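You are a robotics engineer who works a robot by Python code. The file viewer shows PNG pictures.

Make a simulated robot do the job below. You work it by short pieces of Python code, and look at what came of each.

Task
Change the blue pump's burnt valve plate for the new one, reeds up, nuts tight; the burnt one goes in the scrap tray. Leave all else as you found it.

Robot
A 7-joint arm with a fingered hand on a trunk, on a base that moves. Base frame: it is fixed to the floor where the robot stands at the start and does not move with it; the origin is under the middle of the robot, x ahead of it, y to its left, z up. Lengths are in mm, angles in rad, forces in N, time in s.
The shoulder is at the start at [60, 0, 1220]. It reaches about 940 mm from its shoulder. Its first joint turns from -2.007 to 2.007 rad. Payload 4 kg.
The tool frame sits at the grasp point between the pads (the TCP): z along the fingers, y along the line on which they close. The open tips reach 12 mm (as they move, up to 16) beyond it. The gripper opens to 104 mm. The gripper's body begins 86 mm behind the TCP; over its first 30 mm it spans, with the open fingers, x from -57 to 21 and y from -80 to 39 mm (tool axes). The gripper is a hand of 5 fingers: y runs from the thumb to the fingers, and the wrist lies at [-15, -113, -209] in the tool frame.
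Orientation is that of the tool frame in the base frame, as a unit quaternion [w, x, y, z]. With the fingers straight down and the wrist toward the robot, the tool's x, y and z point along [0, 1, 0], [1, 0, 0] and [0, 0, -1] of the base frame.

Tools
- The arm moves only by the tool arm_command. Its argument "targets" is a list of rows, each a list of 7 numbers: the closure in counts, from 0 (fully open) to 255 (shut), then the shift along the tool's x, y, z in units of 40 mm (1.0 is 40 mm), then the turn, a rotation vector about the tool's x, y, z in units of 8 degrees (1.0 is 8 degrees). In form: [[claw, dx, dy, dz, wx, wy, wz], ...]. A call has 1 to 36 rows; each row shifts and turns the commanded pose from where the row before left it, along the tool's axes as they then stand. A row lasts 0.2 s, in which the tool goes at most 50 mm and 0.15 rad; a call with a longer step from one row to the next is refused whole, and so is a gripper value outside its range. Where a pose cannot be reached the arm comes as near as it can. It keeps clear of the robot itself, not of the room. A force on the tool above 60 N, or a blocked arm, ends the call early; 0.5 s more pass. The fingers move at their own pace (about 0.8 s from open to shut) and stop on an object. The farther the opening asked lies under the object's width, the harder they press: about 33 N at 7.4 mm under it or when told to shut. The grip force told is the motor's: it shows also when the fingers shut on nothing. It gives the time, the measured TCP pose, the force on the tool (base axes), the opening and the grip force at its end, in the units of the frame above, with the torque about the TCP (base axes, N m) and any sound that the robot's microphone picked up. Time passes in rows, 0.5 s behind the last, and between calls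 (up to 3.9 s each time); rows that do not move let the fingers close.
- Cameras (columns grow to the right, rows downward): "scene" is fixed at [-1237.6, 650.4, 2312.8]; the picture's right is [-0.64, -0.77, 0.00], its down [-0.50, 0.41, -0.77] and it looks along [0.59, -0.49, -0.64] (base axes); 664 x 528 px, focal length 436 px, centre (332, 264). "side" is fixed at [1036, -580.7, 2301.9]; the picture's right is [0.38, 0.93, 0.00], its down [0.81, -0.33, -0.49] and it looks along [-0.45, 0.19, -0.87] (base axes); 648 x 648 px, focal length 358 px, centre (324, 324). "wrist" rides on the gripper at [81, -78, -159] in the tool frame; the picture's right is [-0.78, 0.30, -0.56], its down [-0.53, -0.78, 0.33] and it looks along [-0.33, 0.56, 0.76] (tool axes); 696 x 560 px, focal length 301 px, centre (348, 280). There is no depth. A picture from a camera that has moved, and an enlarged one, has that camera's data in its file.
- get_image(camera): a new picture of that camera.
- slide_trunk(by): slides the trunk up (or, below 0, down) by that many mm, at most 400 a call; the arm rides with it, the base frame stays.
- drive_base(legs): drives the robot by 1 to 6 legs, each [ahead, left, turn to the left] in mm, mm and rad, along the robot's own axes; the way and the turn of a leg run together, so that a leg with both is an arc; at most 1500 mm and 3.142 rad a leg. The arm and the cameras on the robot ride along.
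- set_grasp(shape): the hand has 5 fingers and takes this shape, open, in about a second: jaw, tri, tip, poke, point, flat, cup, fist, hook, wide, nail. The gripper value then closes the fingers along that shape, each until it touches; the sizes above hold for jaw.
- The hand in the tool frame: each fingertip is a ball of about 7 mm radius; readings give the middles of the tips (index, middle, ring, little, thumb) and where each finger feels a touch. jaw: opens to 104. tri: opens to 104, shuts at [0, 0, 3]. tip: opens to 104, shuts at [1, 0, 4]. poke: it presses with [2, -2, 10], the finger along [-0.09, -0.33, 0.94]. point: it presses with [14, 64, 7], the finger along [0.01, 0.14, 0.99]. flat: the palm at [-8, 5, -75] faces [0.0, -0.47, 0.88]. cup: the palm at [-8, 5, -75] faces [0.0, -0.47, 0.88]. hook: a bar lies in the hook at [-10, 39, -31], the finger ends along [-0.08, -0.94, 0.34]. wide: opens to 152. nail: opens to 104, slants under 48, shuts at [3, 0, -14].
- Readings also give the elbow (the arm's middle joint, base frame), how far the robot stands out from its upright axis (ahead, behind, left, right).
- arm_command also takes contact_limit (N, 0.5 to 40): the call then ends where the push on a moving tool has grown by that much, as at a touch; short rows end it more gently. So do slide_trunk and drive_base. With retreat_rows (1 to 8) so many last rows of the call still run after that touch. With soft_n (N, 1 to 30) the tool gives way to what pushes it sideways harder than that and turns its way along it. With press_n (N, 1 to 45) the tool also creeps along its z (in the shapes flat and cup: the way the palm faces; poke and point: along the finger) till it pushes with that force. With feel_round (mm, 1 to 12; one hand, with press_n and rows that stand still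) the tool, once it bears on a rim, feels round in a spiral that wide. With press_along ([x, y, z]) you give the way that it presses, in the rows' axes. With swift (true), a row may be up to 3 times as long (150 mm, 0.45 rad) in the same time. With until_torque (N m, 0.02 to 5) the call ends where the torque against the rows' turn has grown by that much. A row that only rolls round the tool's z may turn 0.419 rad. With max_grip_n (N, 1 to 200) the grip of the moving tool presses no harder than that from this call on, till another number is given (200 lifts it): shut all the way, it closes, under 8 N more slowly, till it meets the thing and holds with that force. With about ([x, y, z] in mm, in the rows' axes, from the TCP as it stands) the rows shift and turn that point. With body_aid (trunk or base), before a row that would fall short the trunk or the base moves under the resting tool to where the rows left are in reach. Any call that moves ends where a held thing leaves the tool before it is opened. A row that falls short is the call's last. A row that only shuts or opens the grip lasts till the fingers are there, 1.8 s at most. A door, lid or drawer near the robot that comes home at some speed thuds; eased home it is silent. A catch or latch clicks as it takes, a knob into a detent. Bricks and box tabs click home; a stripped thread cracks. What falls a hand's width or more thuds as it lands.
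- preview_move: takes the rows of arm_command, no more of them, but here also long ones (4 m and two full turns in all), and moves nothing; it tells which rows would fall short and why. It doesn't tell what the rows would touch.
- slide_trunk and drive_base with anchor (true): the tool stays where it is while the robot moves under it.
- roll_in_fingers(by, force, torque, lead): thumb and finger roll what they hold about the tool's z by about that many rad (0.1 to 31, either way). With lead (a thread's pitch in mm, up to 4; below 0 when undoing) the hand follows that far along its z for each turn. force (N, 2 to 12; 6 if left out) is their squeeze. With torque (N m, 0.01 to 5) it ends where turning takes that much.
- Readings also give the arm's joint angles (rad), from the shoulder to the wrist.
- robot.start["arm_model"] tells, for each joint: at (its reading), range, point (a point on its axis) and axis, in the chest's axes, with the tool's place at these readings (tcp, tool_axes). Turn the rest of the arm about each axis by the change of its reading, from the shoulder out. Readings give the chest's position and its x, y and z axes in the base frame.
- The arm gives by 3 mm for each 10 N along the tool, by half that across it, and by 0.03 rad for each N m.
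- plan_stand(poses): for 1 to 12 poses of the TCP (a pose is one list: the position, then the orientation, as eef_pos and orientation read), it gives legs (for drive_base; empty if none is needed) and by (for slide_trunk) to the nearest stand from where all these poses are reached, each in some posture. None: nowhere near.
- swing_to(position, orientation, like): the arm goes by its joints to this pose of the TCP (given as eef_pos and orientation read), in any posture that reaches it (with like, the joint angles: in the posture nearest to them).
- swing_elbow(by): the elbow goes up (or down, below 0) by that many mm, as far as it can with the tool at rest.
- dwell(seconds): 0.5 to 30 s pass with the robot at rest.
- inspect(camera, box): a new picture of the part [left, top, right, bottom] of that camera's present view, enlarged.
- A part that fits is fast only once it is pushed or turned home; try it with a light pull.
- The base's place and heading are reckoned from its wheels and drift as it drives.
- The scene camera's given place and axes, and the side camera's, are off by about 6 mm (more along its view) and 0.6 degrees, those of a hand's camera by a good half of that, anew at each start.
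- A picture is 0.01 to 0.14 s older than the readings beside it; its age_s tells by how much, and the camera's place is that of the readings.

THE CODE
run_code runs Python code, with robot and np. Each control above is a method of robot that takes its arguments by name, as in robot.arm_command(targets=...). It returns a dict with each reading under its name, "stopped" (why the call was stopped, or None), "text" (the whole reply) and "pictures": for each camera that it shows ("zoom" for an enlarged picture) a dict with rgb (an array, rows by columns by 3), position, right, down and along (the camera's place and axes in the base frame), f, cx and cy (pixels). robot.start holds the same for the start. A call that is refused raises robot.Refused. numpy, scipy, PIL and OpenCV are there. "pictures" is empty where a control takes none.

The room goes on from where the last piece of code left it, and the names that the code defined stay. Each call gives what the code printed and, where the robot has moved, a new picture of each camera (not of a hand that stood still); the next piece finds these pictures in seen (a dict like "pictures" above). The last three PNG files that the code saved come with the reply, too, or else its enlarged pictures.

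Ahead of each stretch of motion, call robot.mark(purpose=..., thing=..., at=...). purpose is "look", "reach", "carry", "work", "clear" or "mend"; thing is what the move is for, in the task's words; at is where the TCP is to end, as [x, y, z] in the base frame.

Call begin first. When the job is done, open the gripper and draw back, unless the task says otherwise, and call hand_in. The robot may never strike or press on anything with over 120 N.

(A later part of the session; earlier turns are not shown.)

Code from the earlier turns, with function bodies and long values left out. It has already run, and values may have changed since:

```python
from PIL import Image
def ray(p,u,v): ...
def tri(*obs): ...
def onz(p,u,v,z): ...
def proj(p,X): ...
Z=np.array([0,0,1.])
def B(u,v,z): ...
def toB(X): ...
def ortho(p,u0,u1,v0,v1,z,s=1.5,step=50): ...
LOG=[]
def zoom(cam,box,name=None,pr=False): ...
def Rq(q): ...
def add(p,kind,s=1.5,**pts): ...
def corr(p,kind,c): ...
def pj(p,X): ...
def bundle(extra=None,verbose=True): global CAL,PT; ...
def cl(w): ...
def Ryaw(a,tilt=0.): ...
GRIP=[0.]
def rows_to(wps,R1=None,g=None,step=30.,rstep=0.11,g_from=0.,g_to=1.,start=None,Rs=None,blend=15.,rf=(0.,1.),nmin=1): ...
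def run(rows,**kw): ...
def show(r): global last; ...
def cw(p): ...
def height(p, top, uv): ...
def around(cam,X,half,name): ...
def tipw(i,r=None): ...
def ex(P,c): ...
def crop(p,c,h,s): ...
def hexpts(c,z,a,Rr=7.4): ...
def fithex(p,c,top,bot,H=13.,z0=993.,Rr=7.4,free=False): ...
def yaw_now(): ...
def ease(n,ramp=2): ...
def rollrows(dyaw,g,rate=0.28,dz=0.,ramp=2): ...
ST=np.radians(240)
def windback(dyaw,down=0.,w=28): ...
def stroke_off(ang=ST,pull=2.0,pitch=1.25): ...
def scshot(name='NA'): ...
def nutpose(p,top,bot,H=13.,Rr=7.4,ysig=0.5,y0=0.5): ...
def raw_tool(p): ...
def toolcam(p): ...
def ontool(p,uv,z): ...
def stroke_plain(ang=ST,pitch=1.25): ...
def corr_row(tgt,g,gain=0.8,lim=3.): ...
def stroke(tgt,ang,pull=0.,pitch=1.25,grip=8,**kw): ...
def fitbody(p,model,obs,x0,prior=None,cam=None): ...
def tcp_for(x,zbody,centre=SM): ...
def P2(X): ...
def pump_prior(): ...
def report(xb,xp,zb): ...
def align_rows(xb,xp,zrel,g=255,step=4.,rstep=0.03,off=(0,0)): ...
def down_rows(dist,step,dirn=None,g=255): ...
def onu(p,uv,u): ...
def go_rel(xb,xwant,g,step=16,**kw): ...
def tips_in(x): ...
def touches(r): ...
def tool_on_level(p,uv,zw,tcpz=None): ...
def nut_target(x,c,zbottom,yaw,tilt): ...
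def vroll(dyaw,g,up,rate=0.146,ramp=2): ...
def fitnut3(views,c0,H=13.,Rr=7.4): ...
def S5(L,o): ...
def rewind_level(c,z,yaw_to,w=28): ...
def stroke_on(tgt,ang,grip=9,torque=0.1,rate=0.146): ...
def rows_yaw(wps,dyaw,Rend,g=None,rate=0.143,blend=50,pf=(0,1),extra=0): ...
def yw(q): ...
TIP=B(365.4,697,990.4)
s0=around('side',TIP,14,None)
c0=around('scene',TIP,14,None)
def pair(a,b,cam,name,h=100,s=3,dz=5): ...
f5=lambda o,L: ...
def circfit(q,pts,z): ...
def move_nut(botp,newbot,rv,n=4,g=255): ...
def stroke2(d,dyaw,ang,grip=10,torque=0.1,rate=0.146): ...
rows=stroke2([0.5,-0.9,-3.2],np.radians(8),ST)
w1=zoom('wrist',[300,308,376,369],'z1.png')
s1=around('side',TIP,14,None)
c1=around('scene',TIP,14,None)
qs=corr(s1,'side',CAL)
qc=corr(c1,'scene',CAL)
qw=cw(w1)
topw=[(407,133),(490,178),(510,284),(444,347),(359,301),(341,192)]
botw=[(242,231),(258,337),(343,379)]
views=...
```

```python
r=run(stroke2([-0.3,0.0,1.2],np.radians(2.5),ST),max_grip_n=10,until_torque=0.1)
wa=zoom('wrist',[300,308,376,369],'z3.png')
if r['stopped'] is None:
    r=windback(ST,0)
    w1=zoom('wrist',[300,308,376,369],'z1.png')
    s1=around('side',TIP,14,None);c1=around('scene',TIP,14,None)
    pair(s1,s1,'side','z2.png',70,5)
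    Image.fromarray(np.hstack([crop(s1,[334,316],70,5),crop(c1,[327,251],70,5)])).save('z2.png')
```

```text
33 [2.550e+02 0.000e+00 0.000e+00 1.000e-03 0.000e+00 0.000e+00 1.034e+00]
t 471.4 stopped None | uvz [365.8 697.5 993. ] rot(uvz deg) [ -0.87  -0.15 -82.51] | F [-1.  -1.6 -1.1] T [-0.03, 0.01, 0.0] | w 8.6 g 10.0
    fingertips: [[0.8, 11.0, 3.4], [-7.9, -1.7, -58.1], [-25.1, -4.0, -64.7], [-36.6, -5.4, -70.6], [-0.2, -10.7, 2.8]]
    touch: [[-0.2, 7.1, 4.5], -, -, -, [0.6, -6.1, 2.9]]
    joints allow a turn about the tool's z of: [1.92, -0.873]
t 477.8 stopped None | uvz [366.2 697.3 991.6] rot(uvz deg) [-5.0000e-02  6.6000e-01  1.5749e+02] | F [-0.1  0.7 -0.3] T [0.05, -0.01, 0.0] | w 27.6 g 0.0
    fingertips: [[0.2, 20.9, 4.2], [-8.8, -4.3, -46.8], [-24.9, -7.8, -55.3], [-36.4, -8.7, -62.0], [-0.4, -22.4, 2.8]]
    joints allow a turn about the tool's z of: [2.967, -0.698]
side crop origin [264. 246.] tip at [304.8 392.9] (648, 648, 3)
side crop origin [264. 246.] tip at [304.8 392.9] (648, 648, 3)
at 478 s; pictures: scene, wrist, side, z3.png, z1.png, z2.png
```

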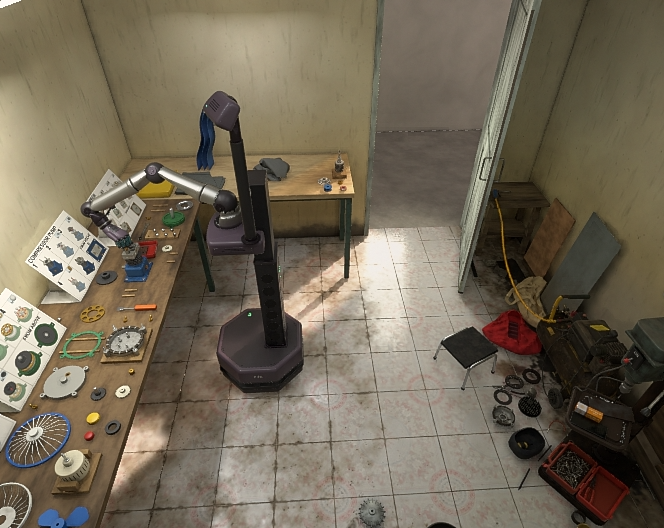

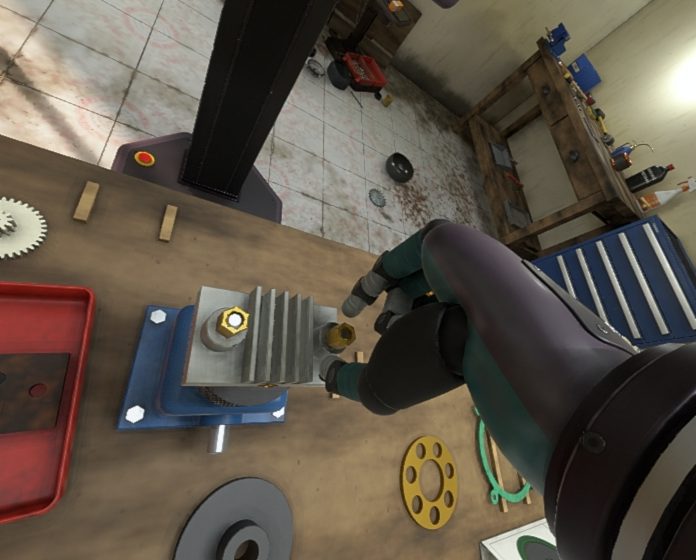

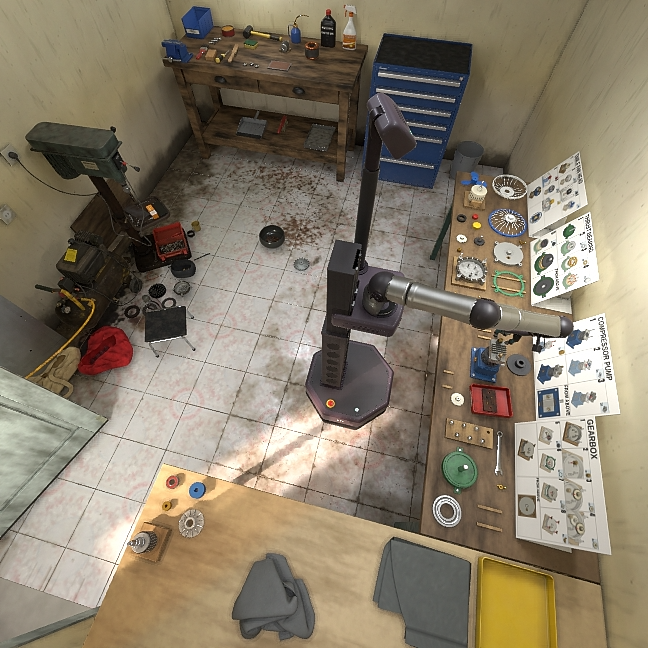

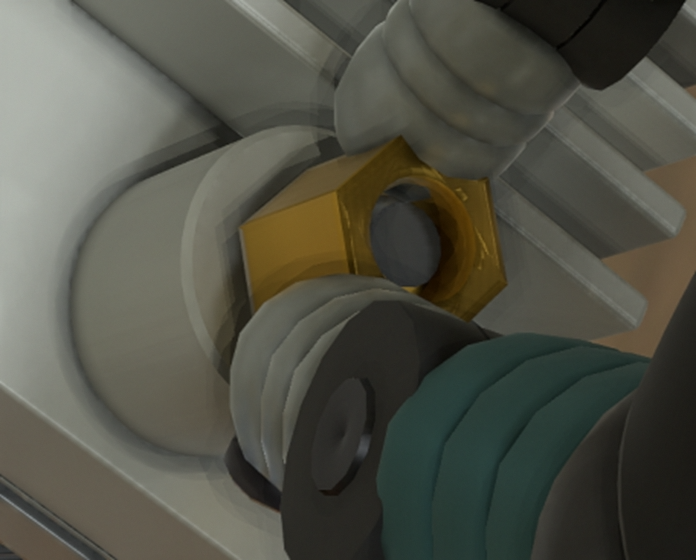

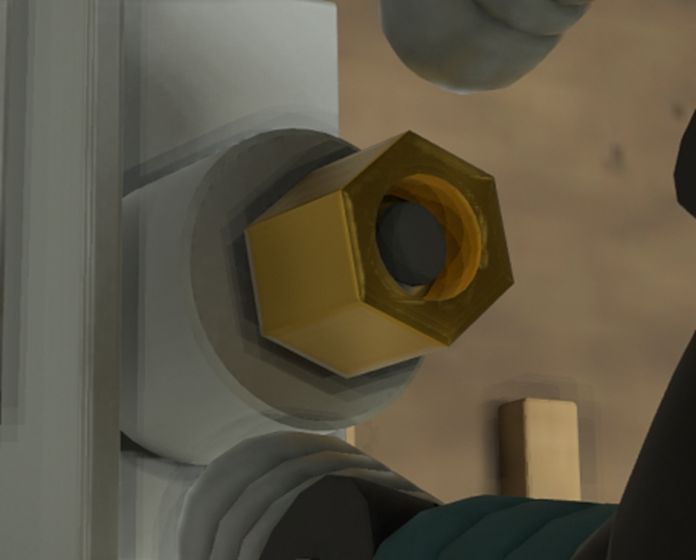

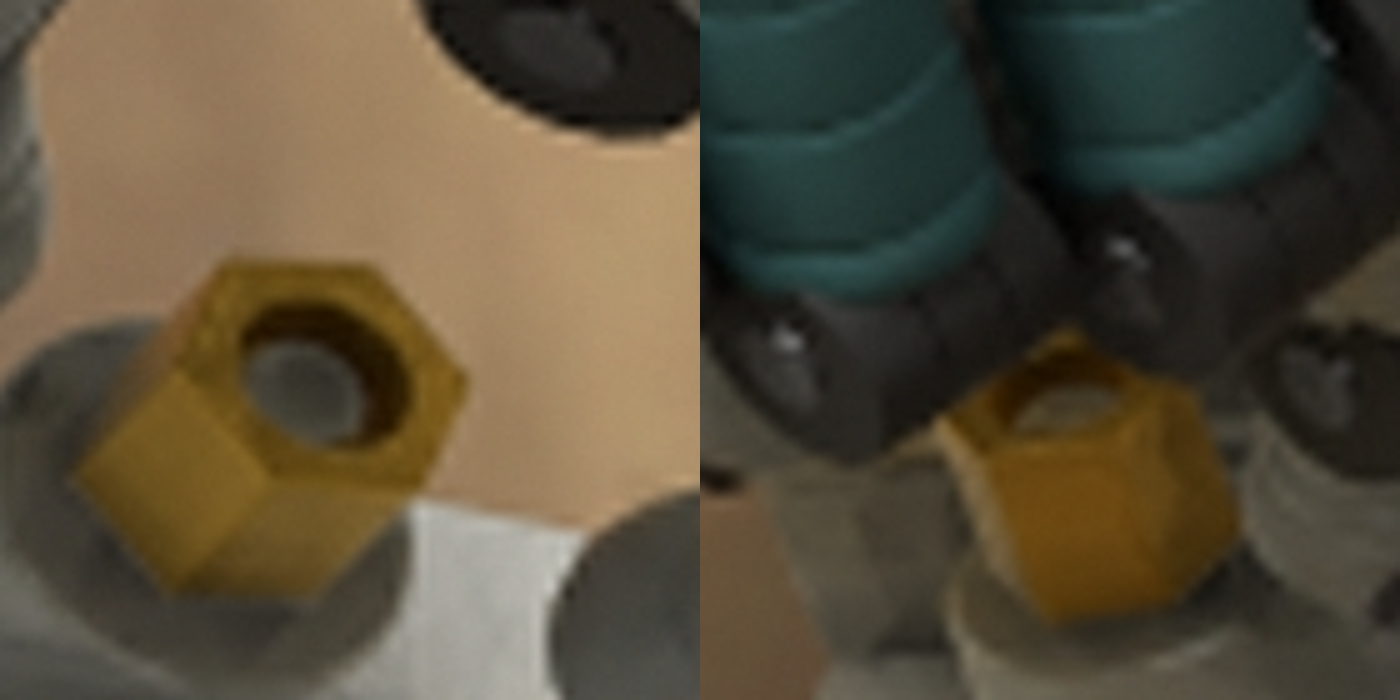

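```python
qs=corr(s1,'side',CAL);qc=corr(c1,'scene',CAL);qw=cw(w1)
topw=[(410,130),(494,177),(515,283),(448,346),(361,300),(343,190)];botw=[(245,229),(261,336),(347,377)]
views=[(qs,0.7,f5([264,246],[(175,368),(272,485),(418,490),(472,380),(377,265),(227,255)]),f5([264,246],[(72,475),(170,594),(315,597)]),(264+324/5,246+375/5),False),
       (qw,2.0,topw,botw,None,True)]
print(fithex(qs,PT['NA'],views[0][2],views[0][3],z0=994))
xw=nutpose(w1,topw,botw,ysig=3,y0=0)
print([s for s in last['text'].split('\n') if s.startswith(('joint angles','elbow'))])
rows=stroke2([0,0,0.8],np.radians(2),ST)
print(robot.preview_move(targets=rows)['text'][:400])
```

```text
(np.float64(992.75), np.float64(40.5), array([0., 0.]), np.float64(3.3))
centre [-0.2 -0.2  4. ] tilt deg [ 0.2 -0.2] ang 56.9 cost 1.5
['joint angles: [0.321, 1.26, 0.761, 0.913, -0.379, 1.723, -2.496]', 'elbow: [686.4, 115.1, 1325.2]']
33 [2.550e+02 0.000e+00 0.000e+00 1.000e-03 0.000e+00 0.000e+00 1.034e+00]
every row is in reach
fingertips at the last pose, as now bent (base frame): [[724.0, 341.0, 986.0], [698.0, 344.0, 1037.0], [688.0, 331.0, 1045.0], [682.0, 322.0, 1053.0], [685.0, 360.0, 987.0]]
at 478 s; pictures: scene, wrist, side
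```

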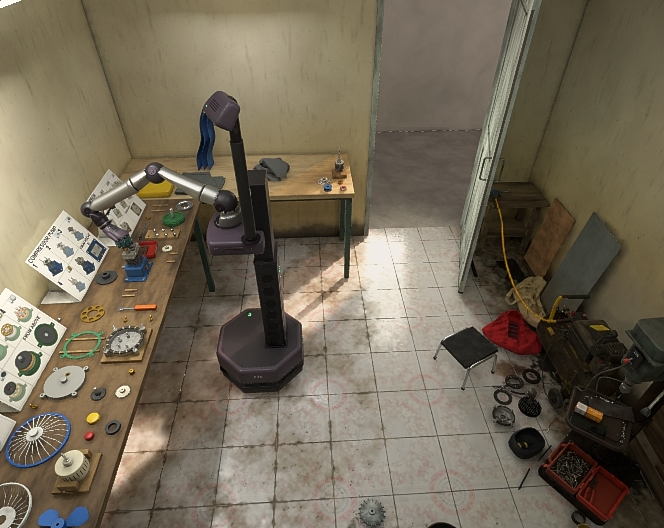

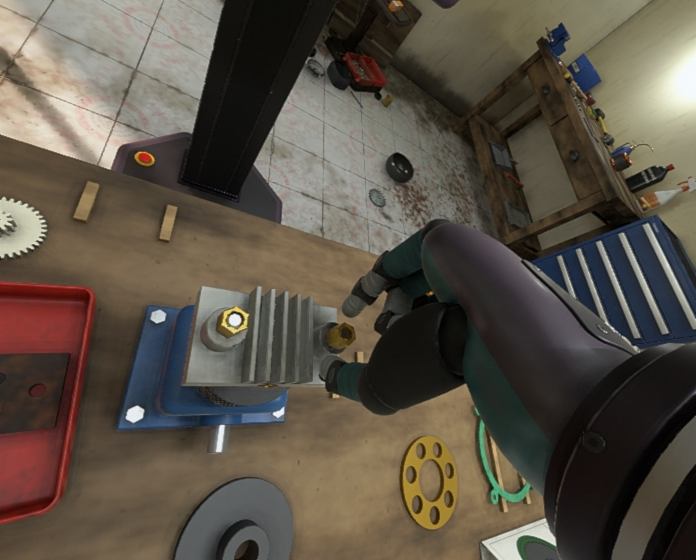

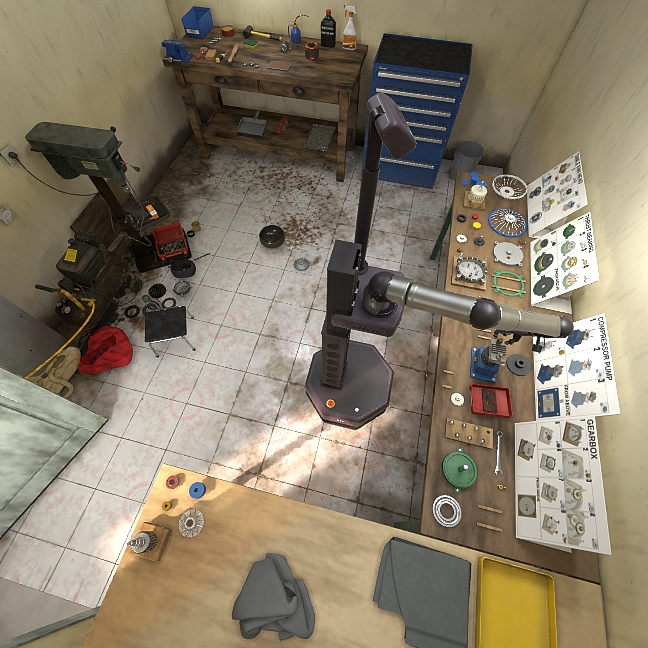

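```python
r=run(rows,max_grip_n=11,until_torque=0.1)
print([s for s in last['text'].split('\n') if s.startswith(('joint angles','elbow'))])
wa=zoom('wrist',[300,308,376,369],'z3.png')
c1=around('scene',TIP,14,None);Image.fromarray(crop(c1,[327,251],70,5)).save('z2.png')
```

```text
t 486.0 stopped None | uvz [365.4 696.1 991. ] rot(uvz deg) [ -0.44  -0.27 -80.91] | F [3.3 0.3 0. ] T [0.0, 0.01, -0.02] | w 10.7 g 11.3
    fingertips: [[0.7, 11.8, 4.2], [-9.2, -2.3, -57.9], [-26.2, -5.3, -65.4], [-37.6, -5.4, -70.3], [-0.5, -11.5, 2.0]]
    touch: [[1.2, 7.1, 4.4], -, -, -, [0.7, -5.2, 1.9]]
    joints allow a turn about the tool's z of: [1.92, -0.873]
['joint angles: [-1.025, 1.466, -1.405, 1.543, 0.883, 1.058, 1.101]', 'elbow: [285.6, 240.9, 1257.5]']
at 486 s; pictures: scene, wrist, side, z3.png, z2.png
```

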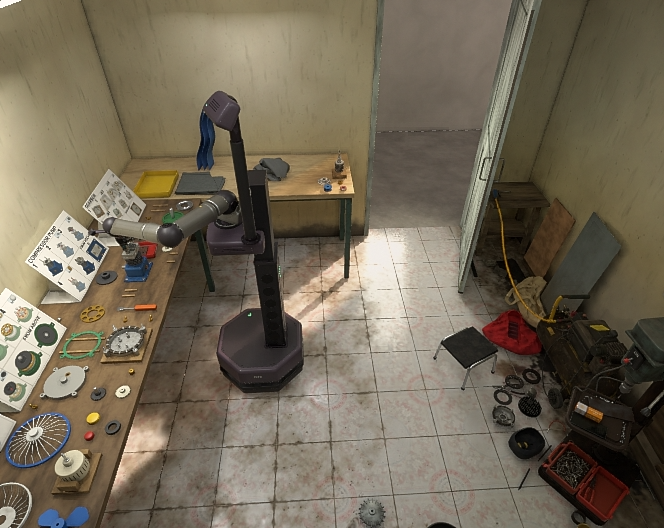

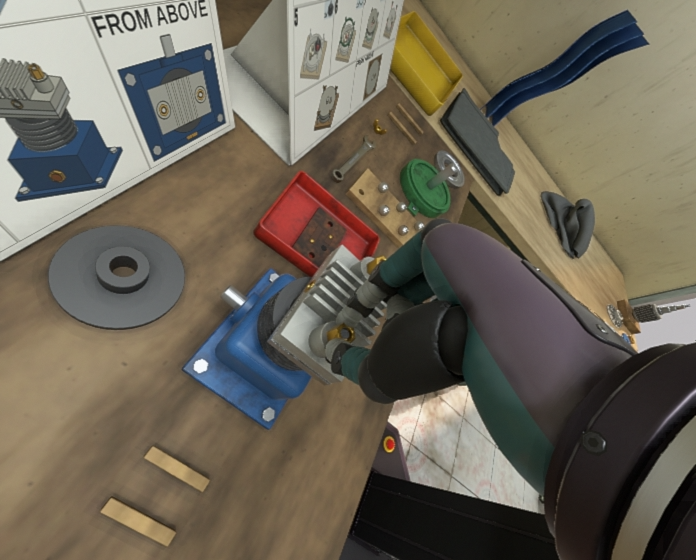

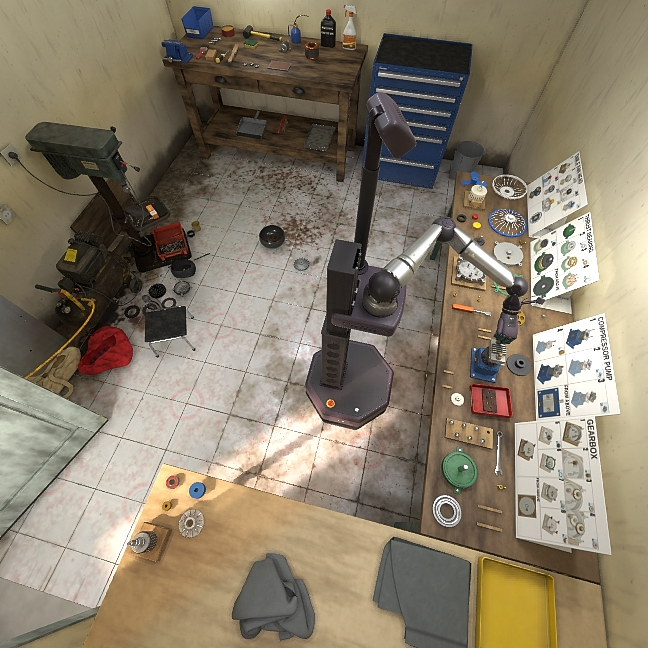

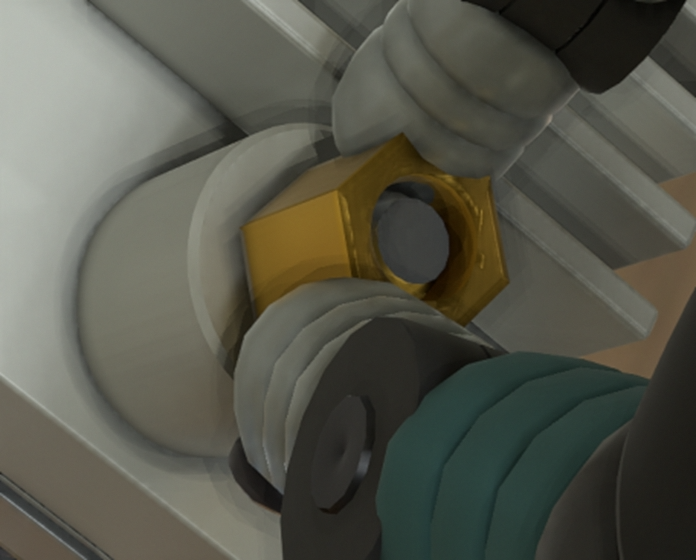

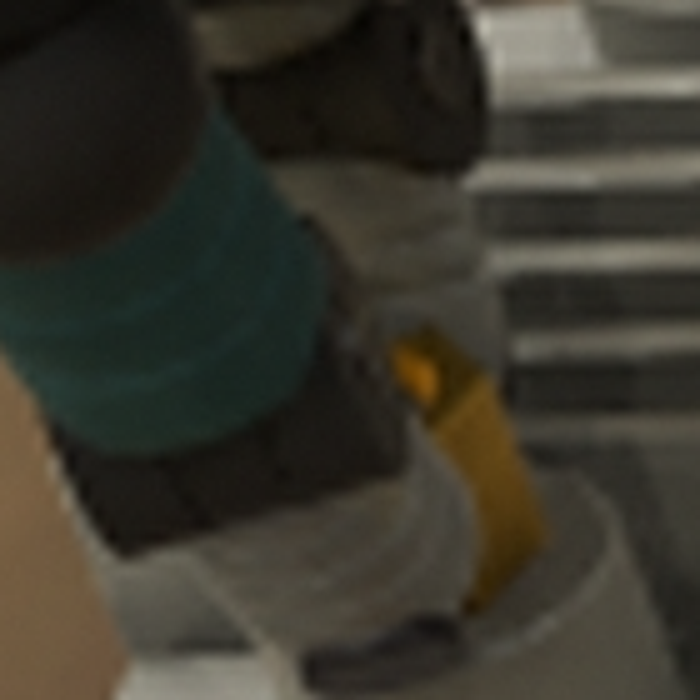

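```python
r=windback(ST,0)
w1=zoom('wrist',[300,308,376,369],'z1.png')
s1=around('side',TIP,14,None);c1=around('scene',TIP,14,None)
Image.fromarray(np.hstack([crop(s1,[334,316],70,5),crop(c1,[327,251],70,5)])).save('z2.png')
print([s for s in last['text'].split('\n') if s.startswith(('joint angles','elbow'))])
```

```text
t 491.7 stopped None | uvz [365.4 696.1 990.9] rot(uvz deg) [  0.26   0.77 159.34] | F [ 0.5  0.2 -0.1] T [-0.01, -0.01, -0.02] | w 27.0 g 0.0
    fingertips: [[1.4, 20.8, 3.6], [-7.6, -4.4, -48.5], [-25.4, -6.5, -55.8], [-37.0, -7.5, -61.7], [-0.2, -22.4, 2.5]]
    joints allow a turn about the tool's z of: [2.967, -0.698]
['joint angles: [0.305, 1.258, 0.742, 0.908, -0.375, 1.731, -2.529]', 'elbow: [685.8, 117.3, 1331.4]']
at 492 s; pictures: scene, wrist, side, z1.png, z2.png
```

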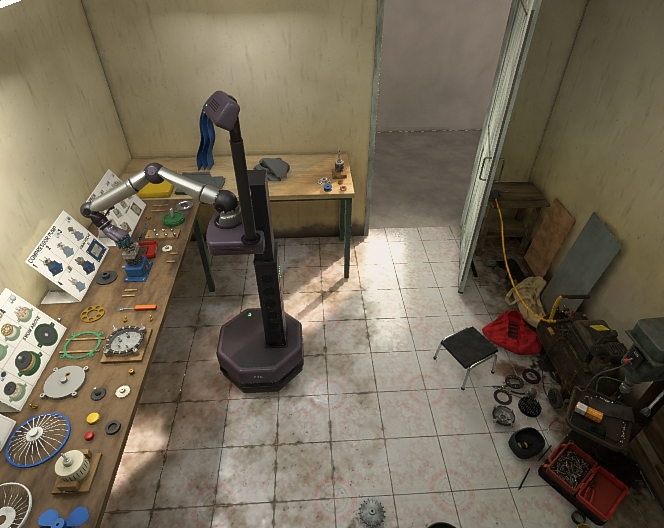

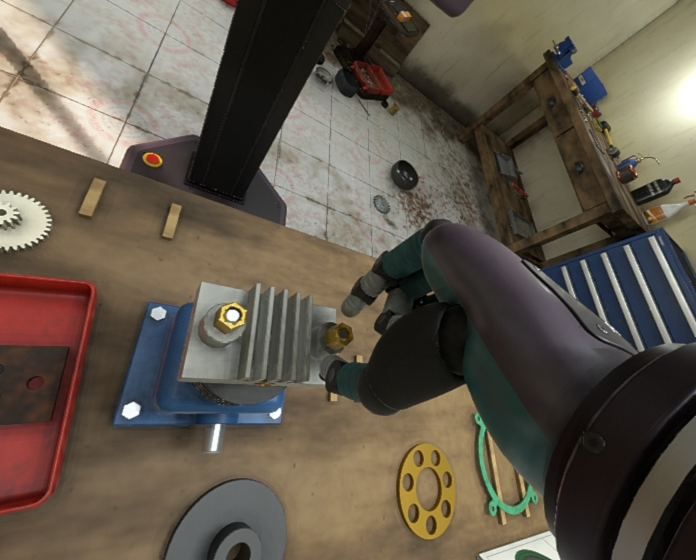

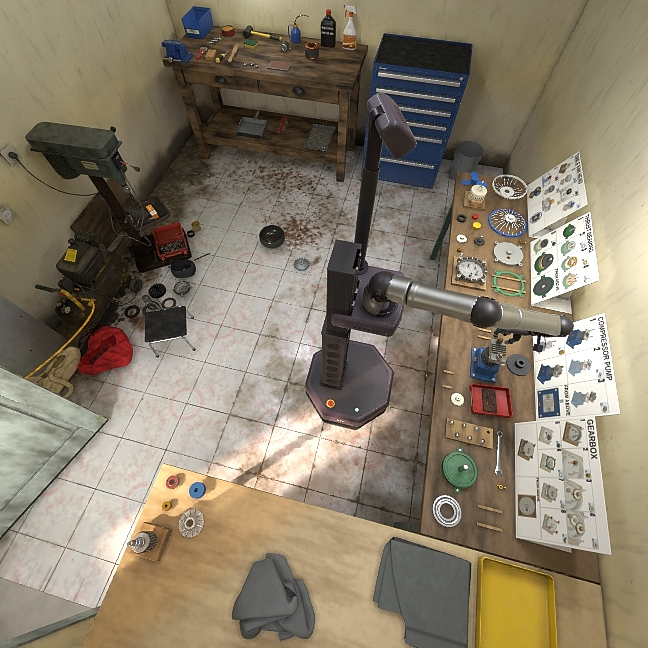

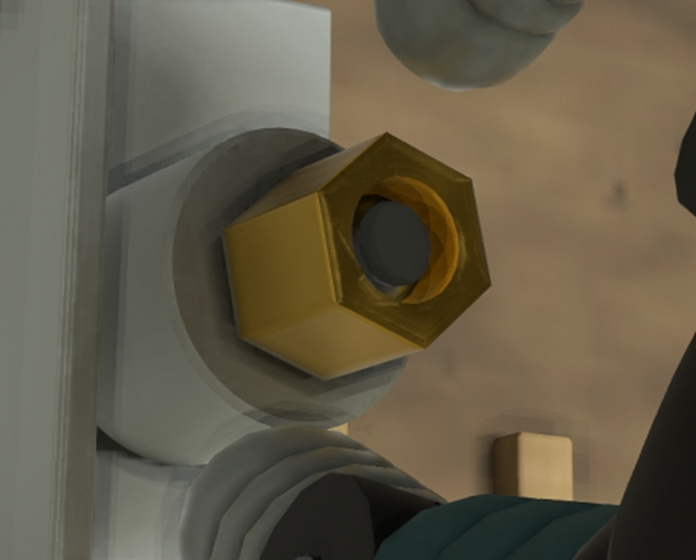

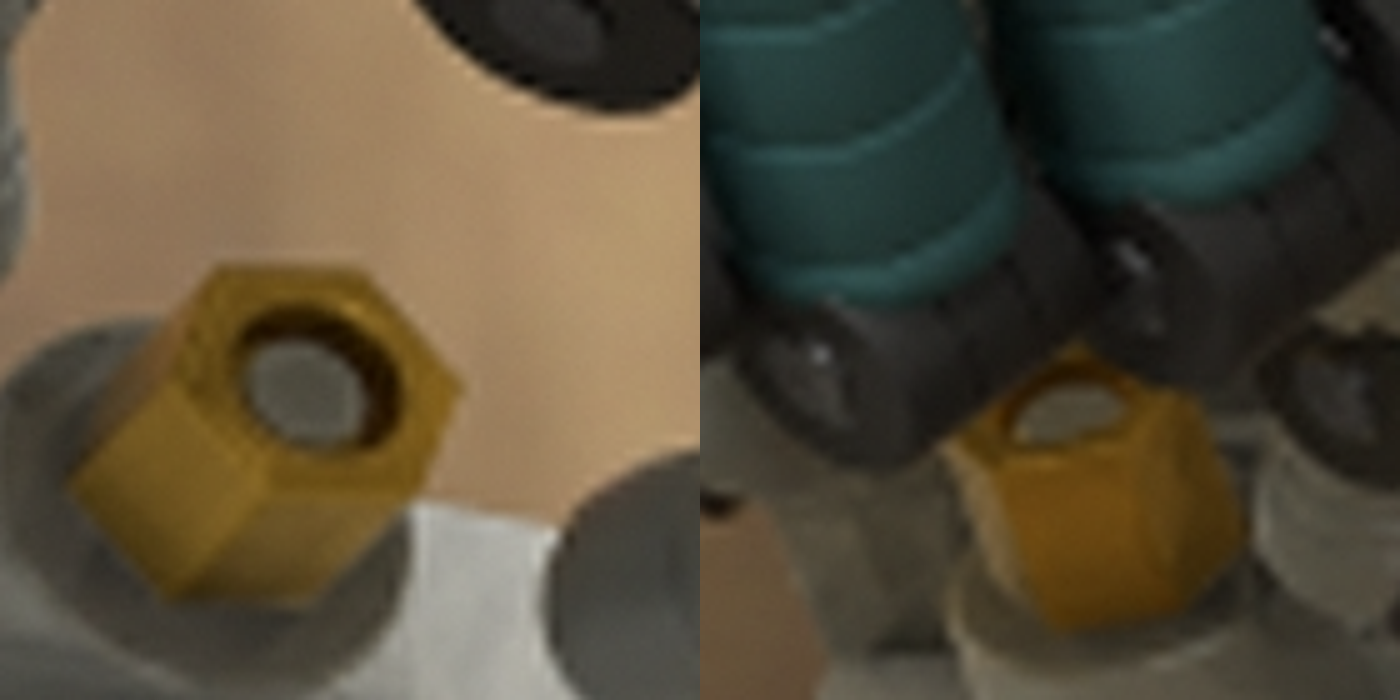

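```python
qs=corr(s1,'side',CAL);qw=cw(w1)
topw=[(387,132),(470,178),(492,285),(427,348),(339,303),(320,192)];botw=[(222,231),(238,338),(324,380)]
tp=f5([264,246],[(168,378),(265,490),(410,497),(467,388),(368,270),(220,262)]);bt=f5([264,246],[(68,487),(165,602),(310,606)])
print(fithex(qs,PT['NA'],tp,bt,z0=994))
xw=nutpose(w1,topw,botw,ysig=3,y0=0)
sB=around('side',PT['NB'],14,None);qb=corr(sB,'side',CAL);cB=np.round(pj(qb,PT['NB']+Z*4));print(cB-70,toB(PT['NB']))
Image.fromarray(np.hstack([crop(s1,[334,316],70,5),crop(sB,cB,70,5)])).save('z2.png')
```

```text
(np.float64(991.92), np.float64(41.0), array([0., 0.]), np.float64(4.6))
centre [ 1.1 -0.8  4.7] tilt deg [0.6 0.4] ang 56.4 cost 1.7
[261. 247.] [433.3 696.5 991.3]
at 492 s; pictures: z2.png
```

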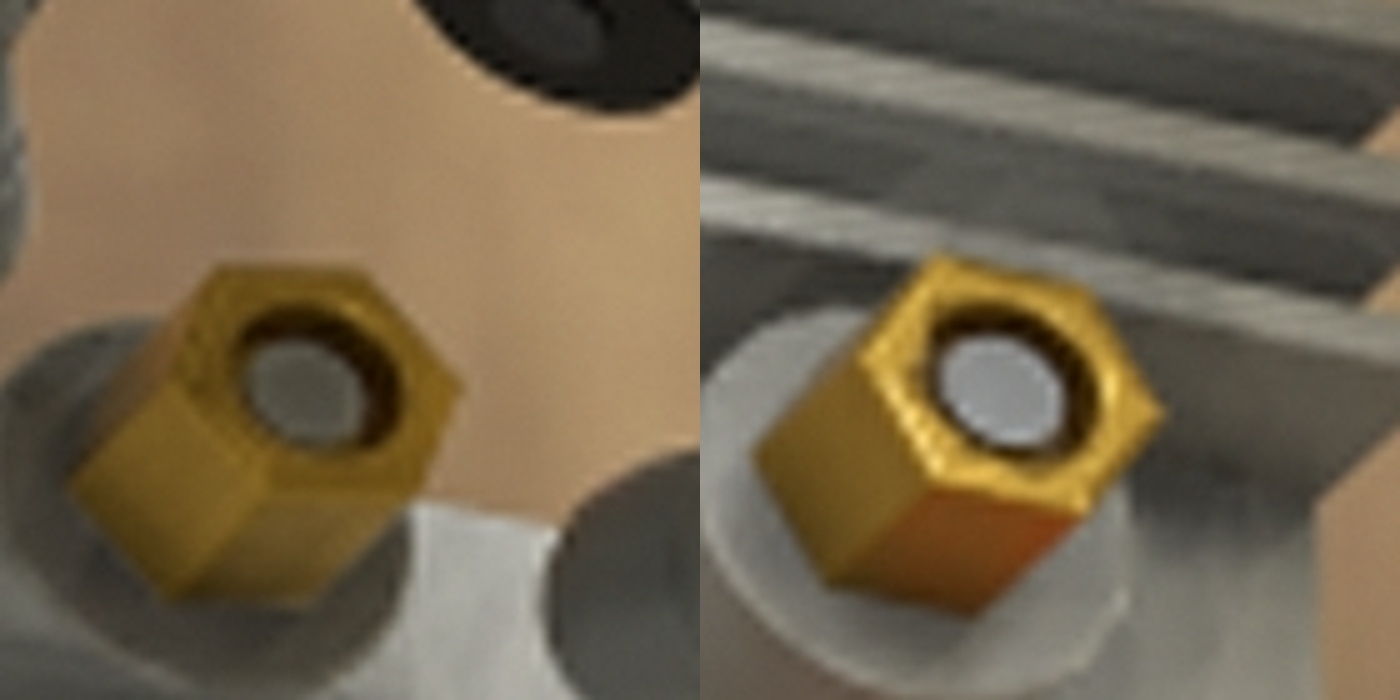

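```python
first=[[cl(22),0.3/40,-0.4/40,1.2/40,0,0,-2.5/8],[255,0,0,0,0,0,0]]
fast=[[255,0,0,0.03/40,0,0,a/8] for a in [3,6]+[8.3]*11+[7,5]]
slow=[[255,0,0,0.012/40,0,0,3.5/8]]
rows=first+fast+slow*(36-len(first)-len(fast))
print(len(rows),sum(r_[6]*8 for r_ in rows[2:]))
r=run(rows,max_grip_n=18,until_torque=0.1)
print(np.degrees(yaw_now()))
if r['stopped'] is None and abs(r['ft_torque'][2])<0.06 and r['width']>6:
    r=run(slow*30,until_torque=0.1)
    print(np.degrees(yaw_now()))
print([s for s in last['text'].split('\n') if s.startswith(('joint angles','elbow'))])
w1=zoom('wrist',[300,308,376,369],'z1.png')
s1=around('side',TIP,14,None);c1=around('scene',TIP,14,None)
Image.fromarray(np.hstack([crop(s1,[334,316],70,5),crop(c1,[327,251],70,5)])).save('z2.png')
```

```text
36 178.8
t 500.5 stopped None | uvz [366.2 697.8 988.9] rot(uvz deg) [ -0.4    0.11 -16.97] | F [2.9 1.6 0.8] T [0.05, -0.03, -0.01] | w 6.4 g 18.0
    fingertips: [[1.2, 9.9, 4.1], [-7.8, -2.1, -58.5], [-24.7, -4.3, -65.8], [-37.4, -4.5, -71.6], [-1.4, -12.6, 2.2]]
    touch: [[1.3, 6.1, 4.2], -, -, -, [0.1, -7.6, 2.8]]
    joints allow a turn about the tool's z of: [0.0, 0.0]
-16.97355907200101
t 504.4 stopped stopped in row 12: the torque grew by the amount asked; the commanded pose is now the measured one | uvz [366.  697.9 989.1] rot(uvz deg) [ 4.00e-02 -1.10e-01 -5.54e+01] | F [ 3.3  1.  -1.3] T [0.03, -0.07, 0.14] | w 6.0 g 18.2
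    fingertips: [[1.2, 9.9, 4.1], [-7.8, -2.1, -58.5], [-24.7, -4.3, -65.8], [-37.4, -4.5, -71.6], [-1.4, -12.6, 2.2]]
    touch: [[-0.7, 5.9, 4.0], -, -, -, [-0.7, -7.0, 2.2]]
    joints allow a turn about the tool's z of: [2.443, -0.349]
    stopped in row 12: the torque grew by the amount asked; the commanded pose is now the measured one
-55.39653867706795
['joint angles: [-1.061, 1.325, -1.292, 1.735, 1.021, 0.675, 0.557]', 'elbow: [278.2, 226.5, 1307.9]']
at 504 s; pictures: scene, wrist, side, z1.png, z2.png
```

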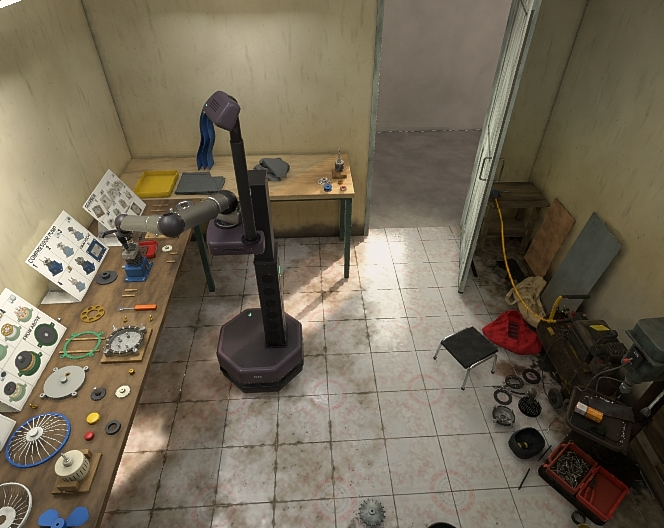

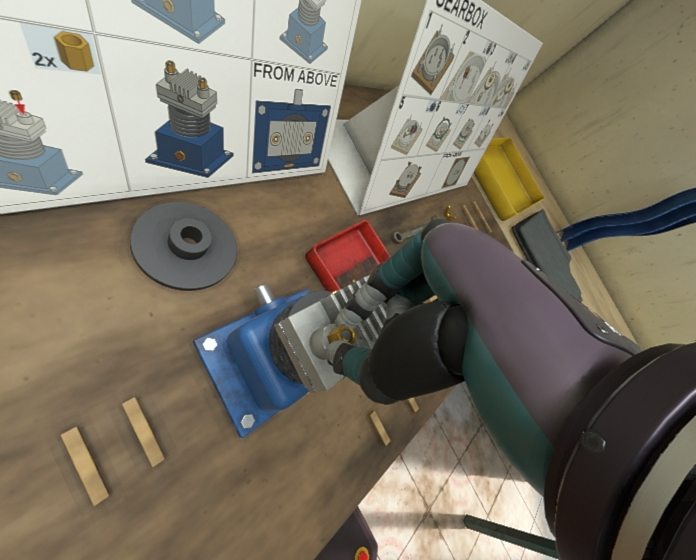

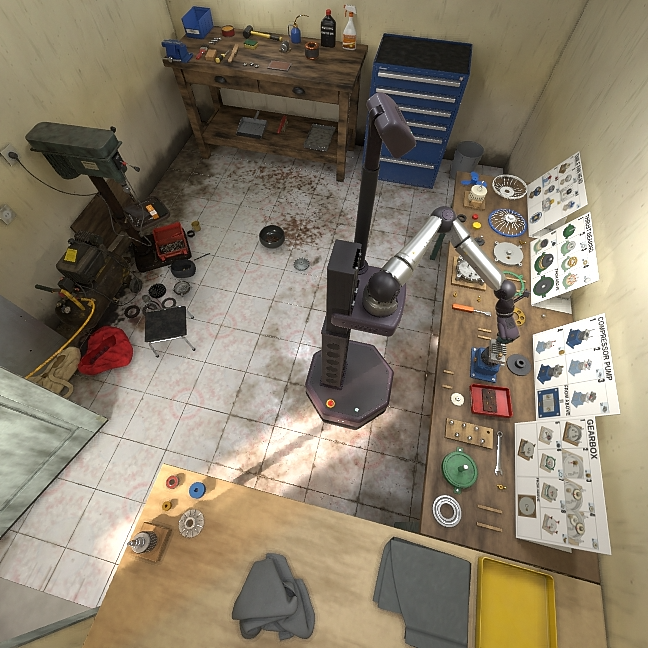

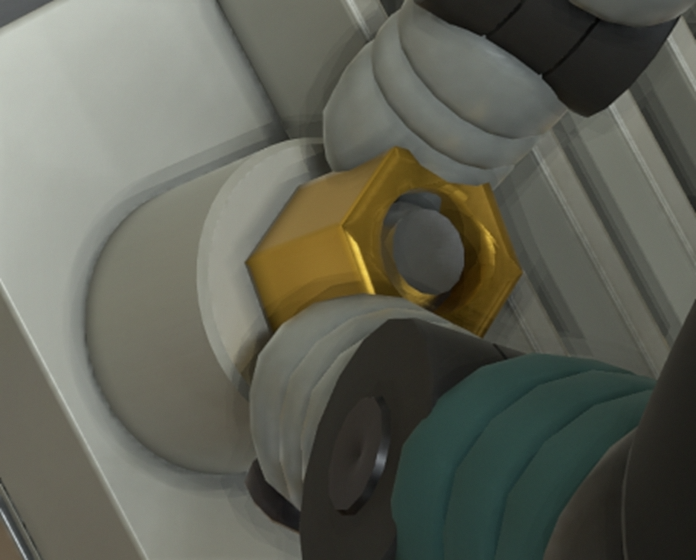

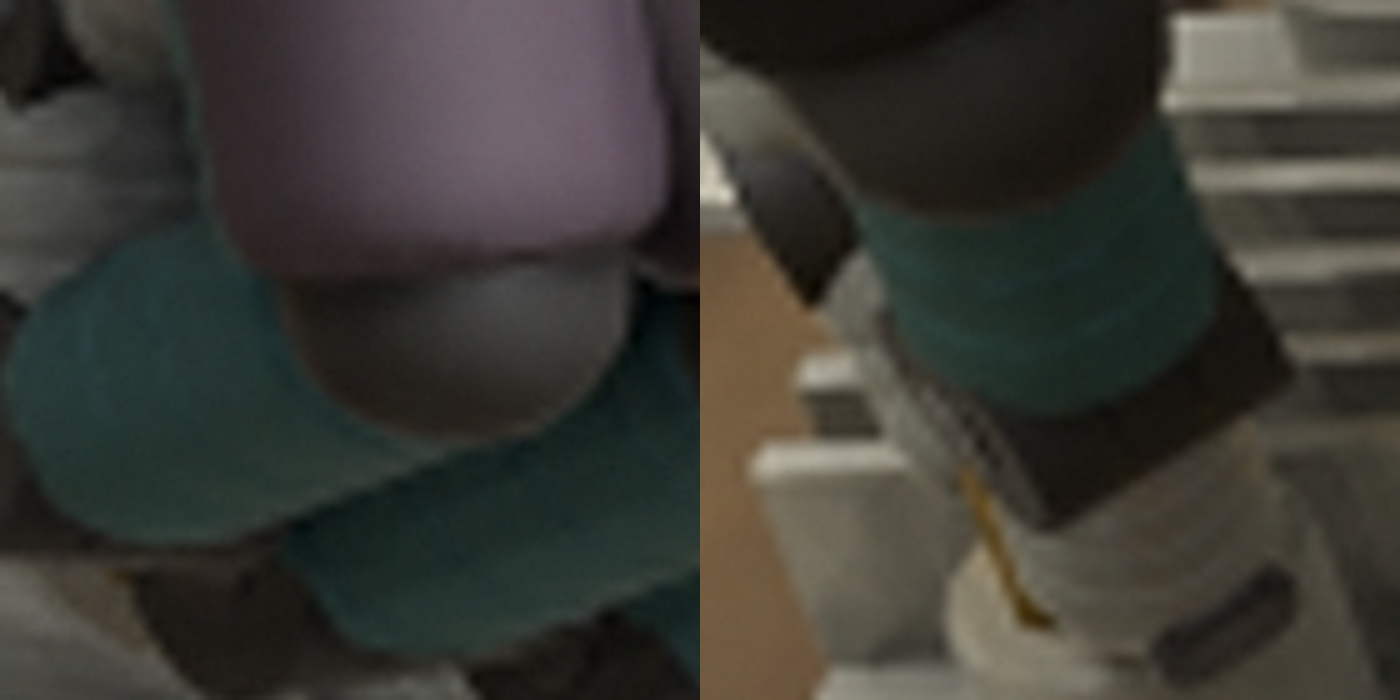

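```python
topw=[(397,146),(487,183),(523,272),(373,294),(343,225)];botw=[(246,262),(301,184)]
xw=nutpose(w1,topw,botw,ysig=2,y0=-1)
print(fithex(cw(w1),PT['NA'],topw,botw,z0=991.3,free=True))
qw=cw(w1)
print('boss',circfit(qw,[(300,139),(245,155),(208,205),(197,262),(208,320),(238,372)],978.3))
for l in LOG[-2:]: print(l['text'])
```

```text
centre [-3.9  2.4 10.4] tilt deg [ 3.2 -1.2] ang 49.5 cost 186.8
(np.float64(983.45), np.float64(16.7), array([ 4.18, -4.84]), np.float64(493.6))
boss (array([365.37, 697.42,   9.92]), np.float64(0.08))
clock: 500.5
eef_pos: [705.8, 350.5, 988.9]
orientation: [-0.002, 0.445, 0.895, -0.003]
contact_force: [3.3, -0.4, 0.8]
ft_torque: [0.05, -0.03, -0.01]
width: 6.4
grip_force: 18.0
shape: tip
fingertips: [[1.2, 9.9, 4.1], [-7.8, -2.1, -58.5], [-24.7, -4.3, -65.8], [-37.4, -4.5, -71.6], [-1.4, -12.6, 2.2]]
touch: [[1.3, 6.1, 4.2], -, -, -, [0.1, -7.6, 2.8]]
joint angles: [-0.412, 0.71, -0.391, 1.899, 1.131, -0.026, -0.663]
elbow: [467.4, 141.7, 1487.8]
joints allow a turn about the tool's z of: [0.0, 0.0]
trunk travel left (down, up): [-800.0, 190.0]
robot x, y, heading: [379.1, -130.1, 0.931]
stands out: [622.0, 276.0, 276.0, 276.0]
chest position: [382.0, -126.2, 1220.0]
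chest axes: [[0.5928, 0.8054, -0.0018], [-0.8054, 0.5928, -0.0008], [0.0005, 0.0019, 1.0]]
clock: 504.4
eef_pos: [705.7, 350.7, 989.1]
orientation: [0.001, 0.715, 0.699, 0.0]
contact_force: [3.3, -1.1, -1.3]
ft_torque: [0.03, -0.07, 0.14]
width: 6.0
grip_force: 18.2
shape: tip
fingertips: [[1.2, 9.9, 4.1], [-7.8, -2.1, -58.5], [-24.7, -4.3, -65.8], [-37.4, -4.5, -71.6], [-1.4, -12.6, 2.2]]
touch: [[-0.7, 5.9, 4.0], -, -, -, [-0.7, -7.0, 2.2]]
joint angles: [-1.061, 1.325, -1.292, 1.735, 1.021, 0.675, 0.557]
elbow: [278.2, 226.5, 1307.9]
joints allow a turn about the tool's z of: [2.443, -0.349]
trunk travel left (down, up): [-800.0, 190.0]
robot x, y, heading: [379.1, -130.1, 0.933]
stands out: [619.0, 276.0, 379.0, 276.0]
chest position: [381.5, -125.9, 1220.1]
chest axes: [[0.5927, 0.8054, -0.0017], [-0.8054, 0.5927, -0.0012], [0.0001, 0.0021, 1.0]]
stopped in row 12: the torque grew by the amount asked; the commanded pose is now the measured one
at 504 s; pictures: none, as the robot has not moved
```

```python
P0=np.array(last['eef_pos']);END=B(320,590,1100)
g=cl(30);pre=[[g,0,0,0,0,0,0],[g,0,0,0,0,0,0]];GRIP[0]=g
rows=pre+rows_to([P0+Z*70,END],None,g=0,step=22,blend=40,g_from=0.4,g_to=1.0)
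print(len(rows));pv=robot.preview_move(targets=rows)['text'];print(pv[:300])
if pv.startswith('every row'):
    robot.mark(purpose='clear',thing='nut on the left stud',at=[float(v) for v in END])
    r=run(rows)
    s1=around('side',TIP,14,None);sB=around('side',PT['NB'],14,None)
    Image.fromarray(np.hstack([crop(s1,[334,316],70,5),crop(sB,cB,70,5)])).save('z2.png')
    pw=around('wrist',B(400,697,965),60,'z1.png')
    pc=around('scene',B(430,697,900),40,'z3.png')
```

```text
13
every row is in reach
fingertips at the last pose, as now bent (base frame): [[616.0, 291.0, 1096.0], [604.0, 282.0, 1159.0], [601.0, 265.0, 1166.0], [600.0, 253.0, 1171.0], [594.0, 289.0, 1098.0]]
t 508.8 stopped None | uvz [ 320.3  589.8 1099.4] rot(uvz deg) [ -0.19  -0.19 -55.56] | F [0.4 0.6 0.5] T [0.01, 0.0, 0.01] | w 98.8 g 0.0
    fingertips: [[0.1, 57.7, 1.2], [-8.7, -4.0, -46.9], [-25.1, -7.1, -54.8], [-36.9, -8.3, -61.3], [-0.3, -59.7, 3.3]]
    joints allow a turn about the tool's z of: [2.618, -4.887]
at 509 s; pictures: scene, wrist, side, z2.png, z1.png, z3.png
```

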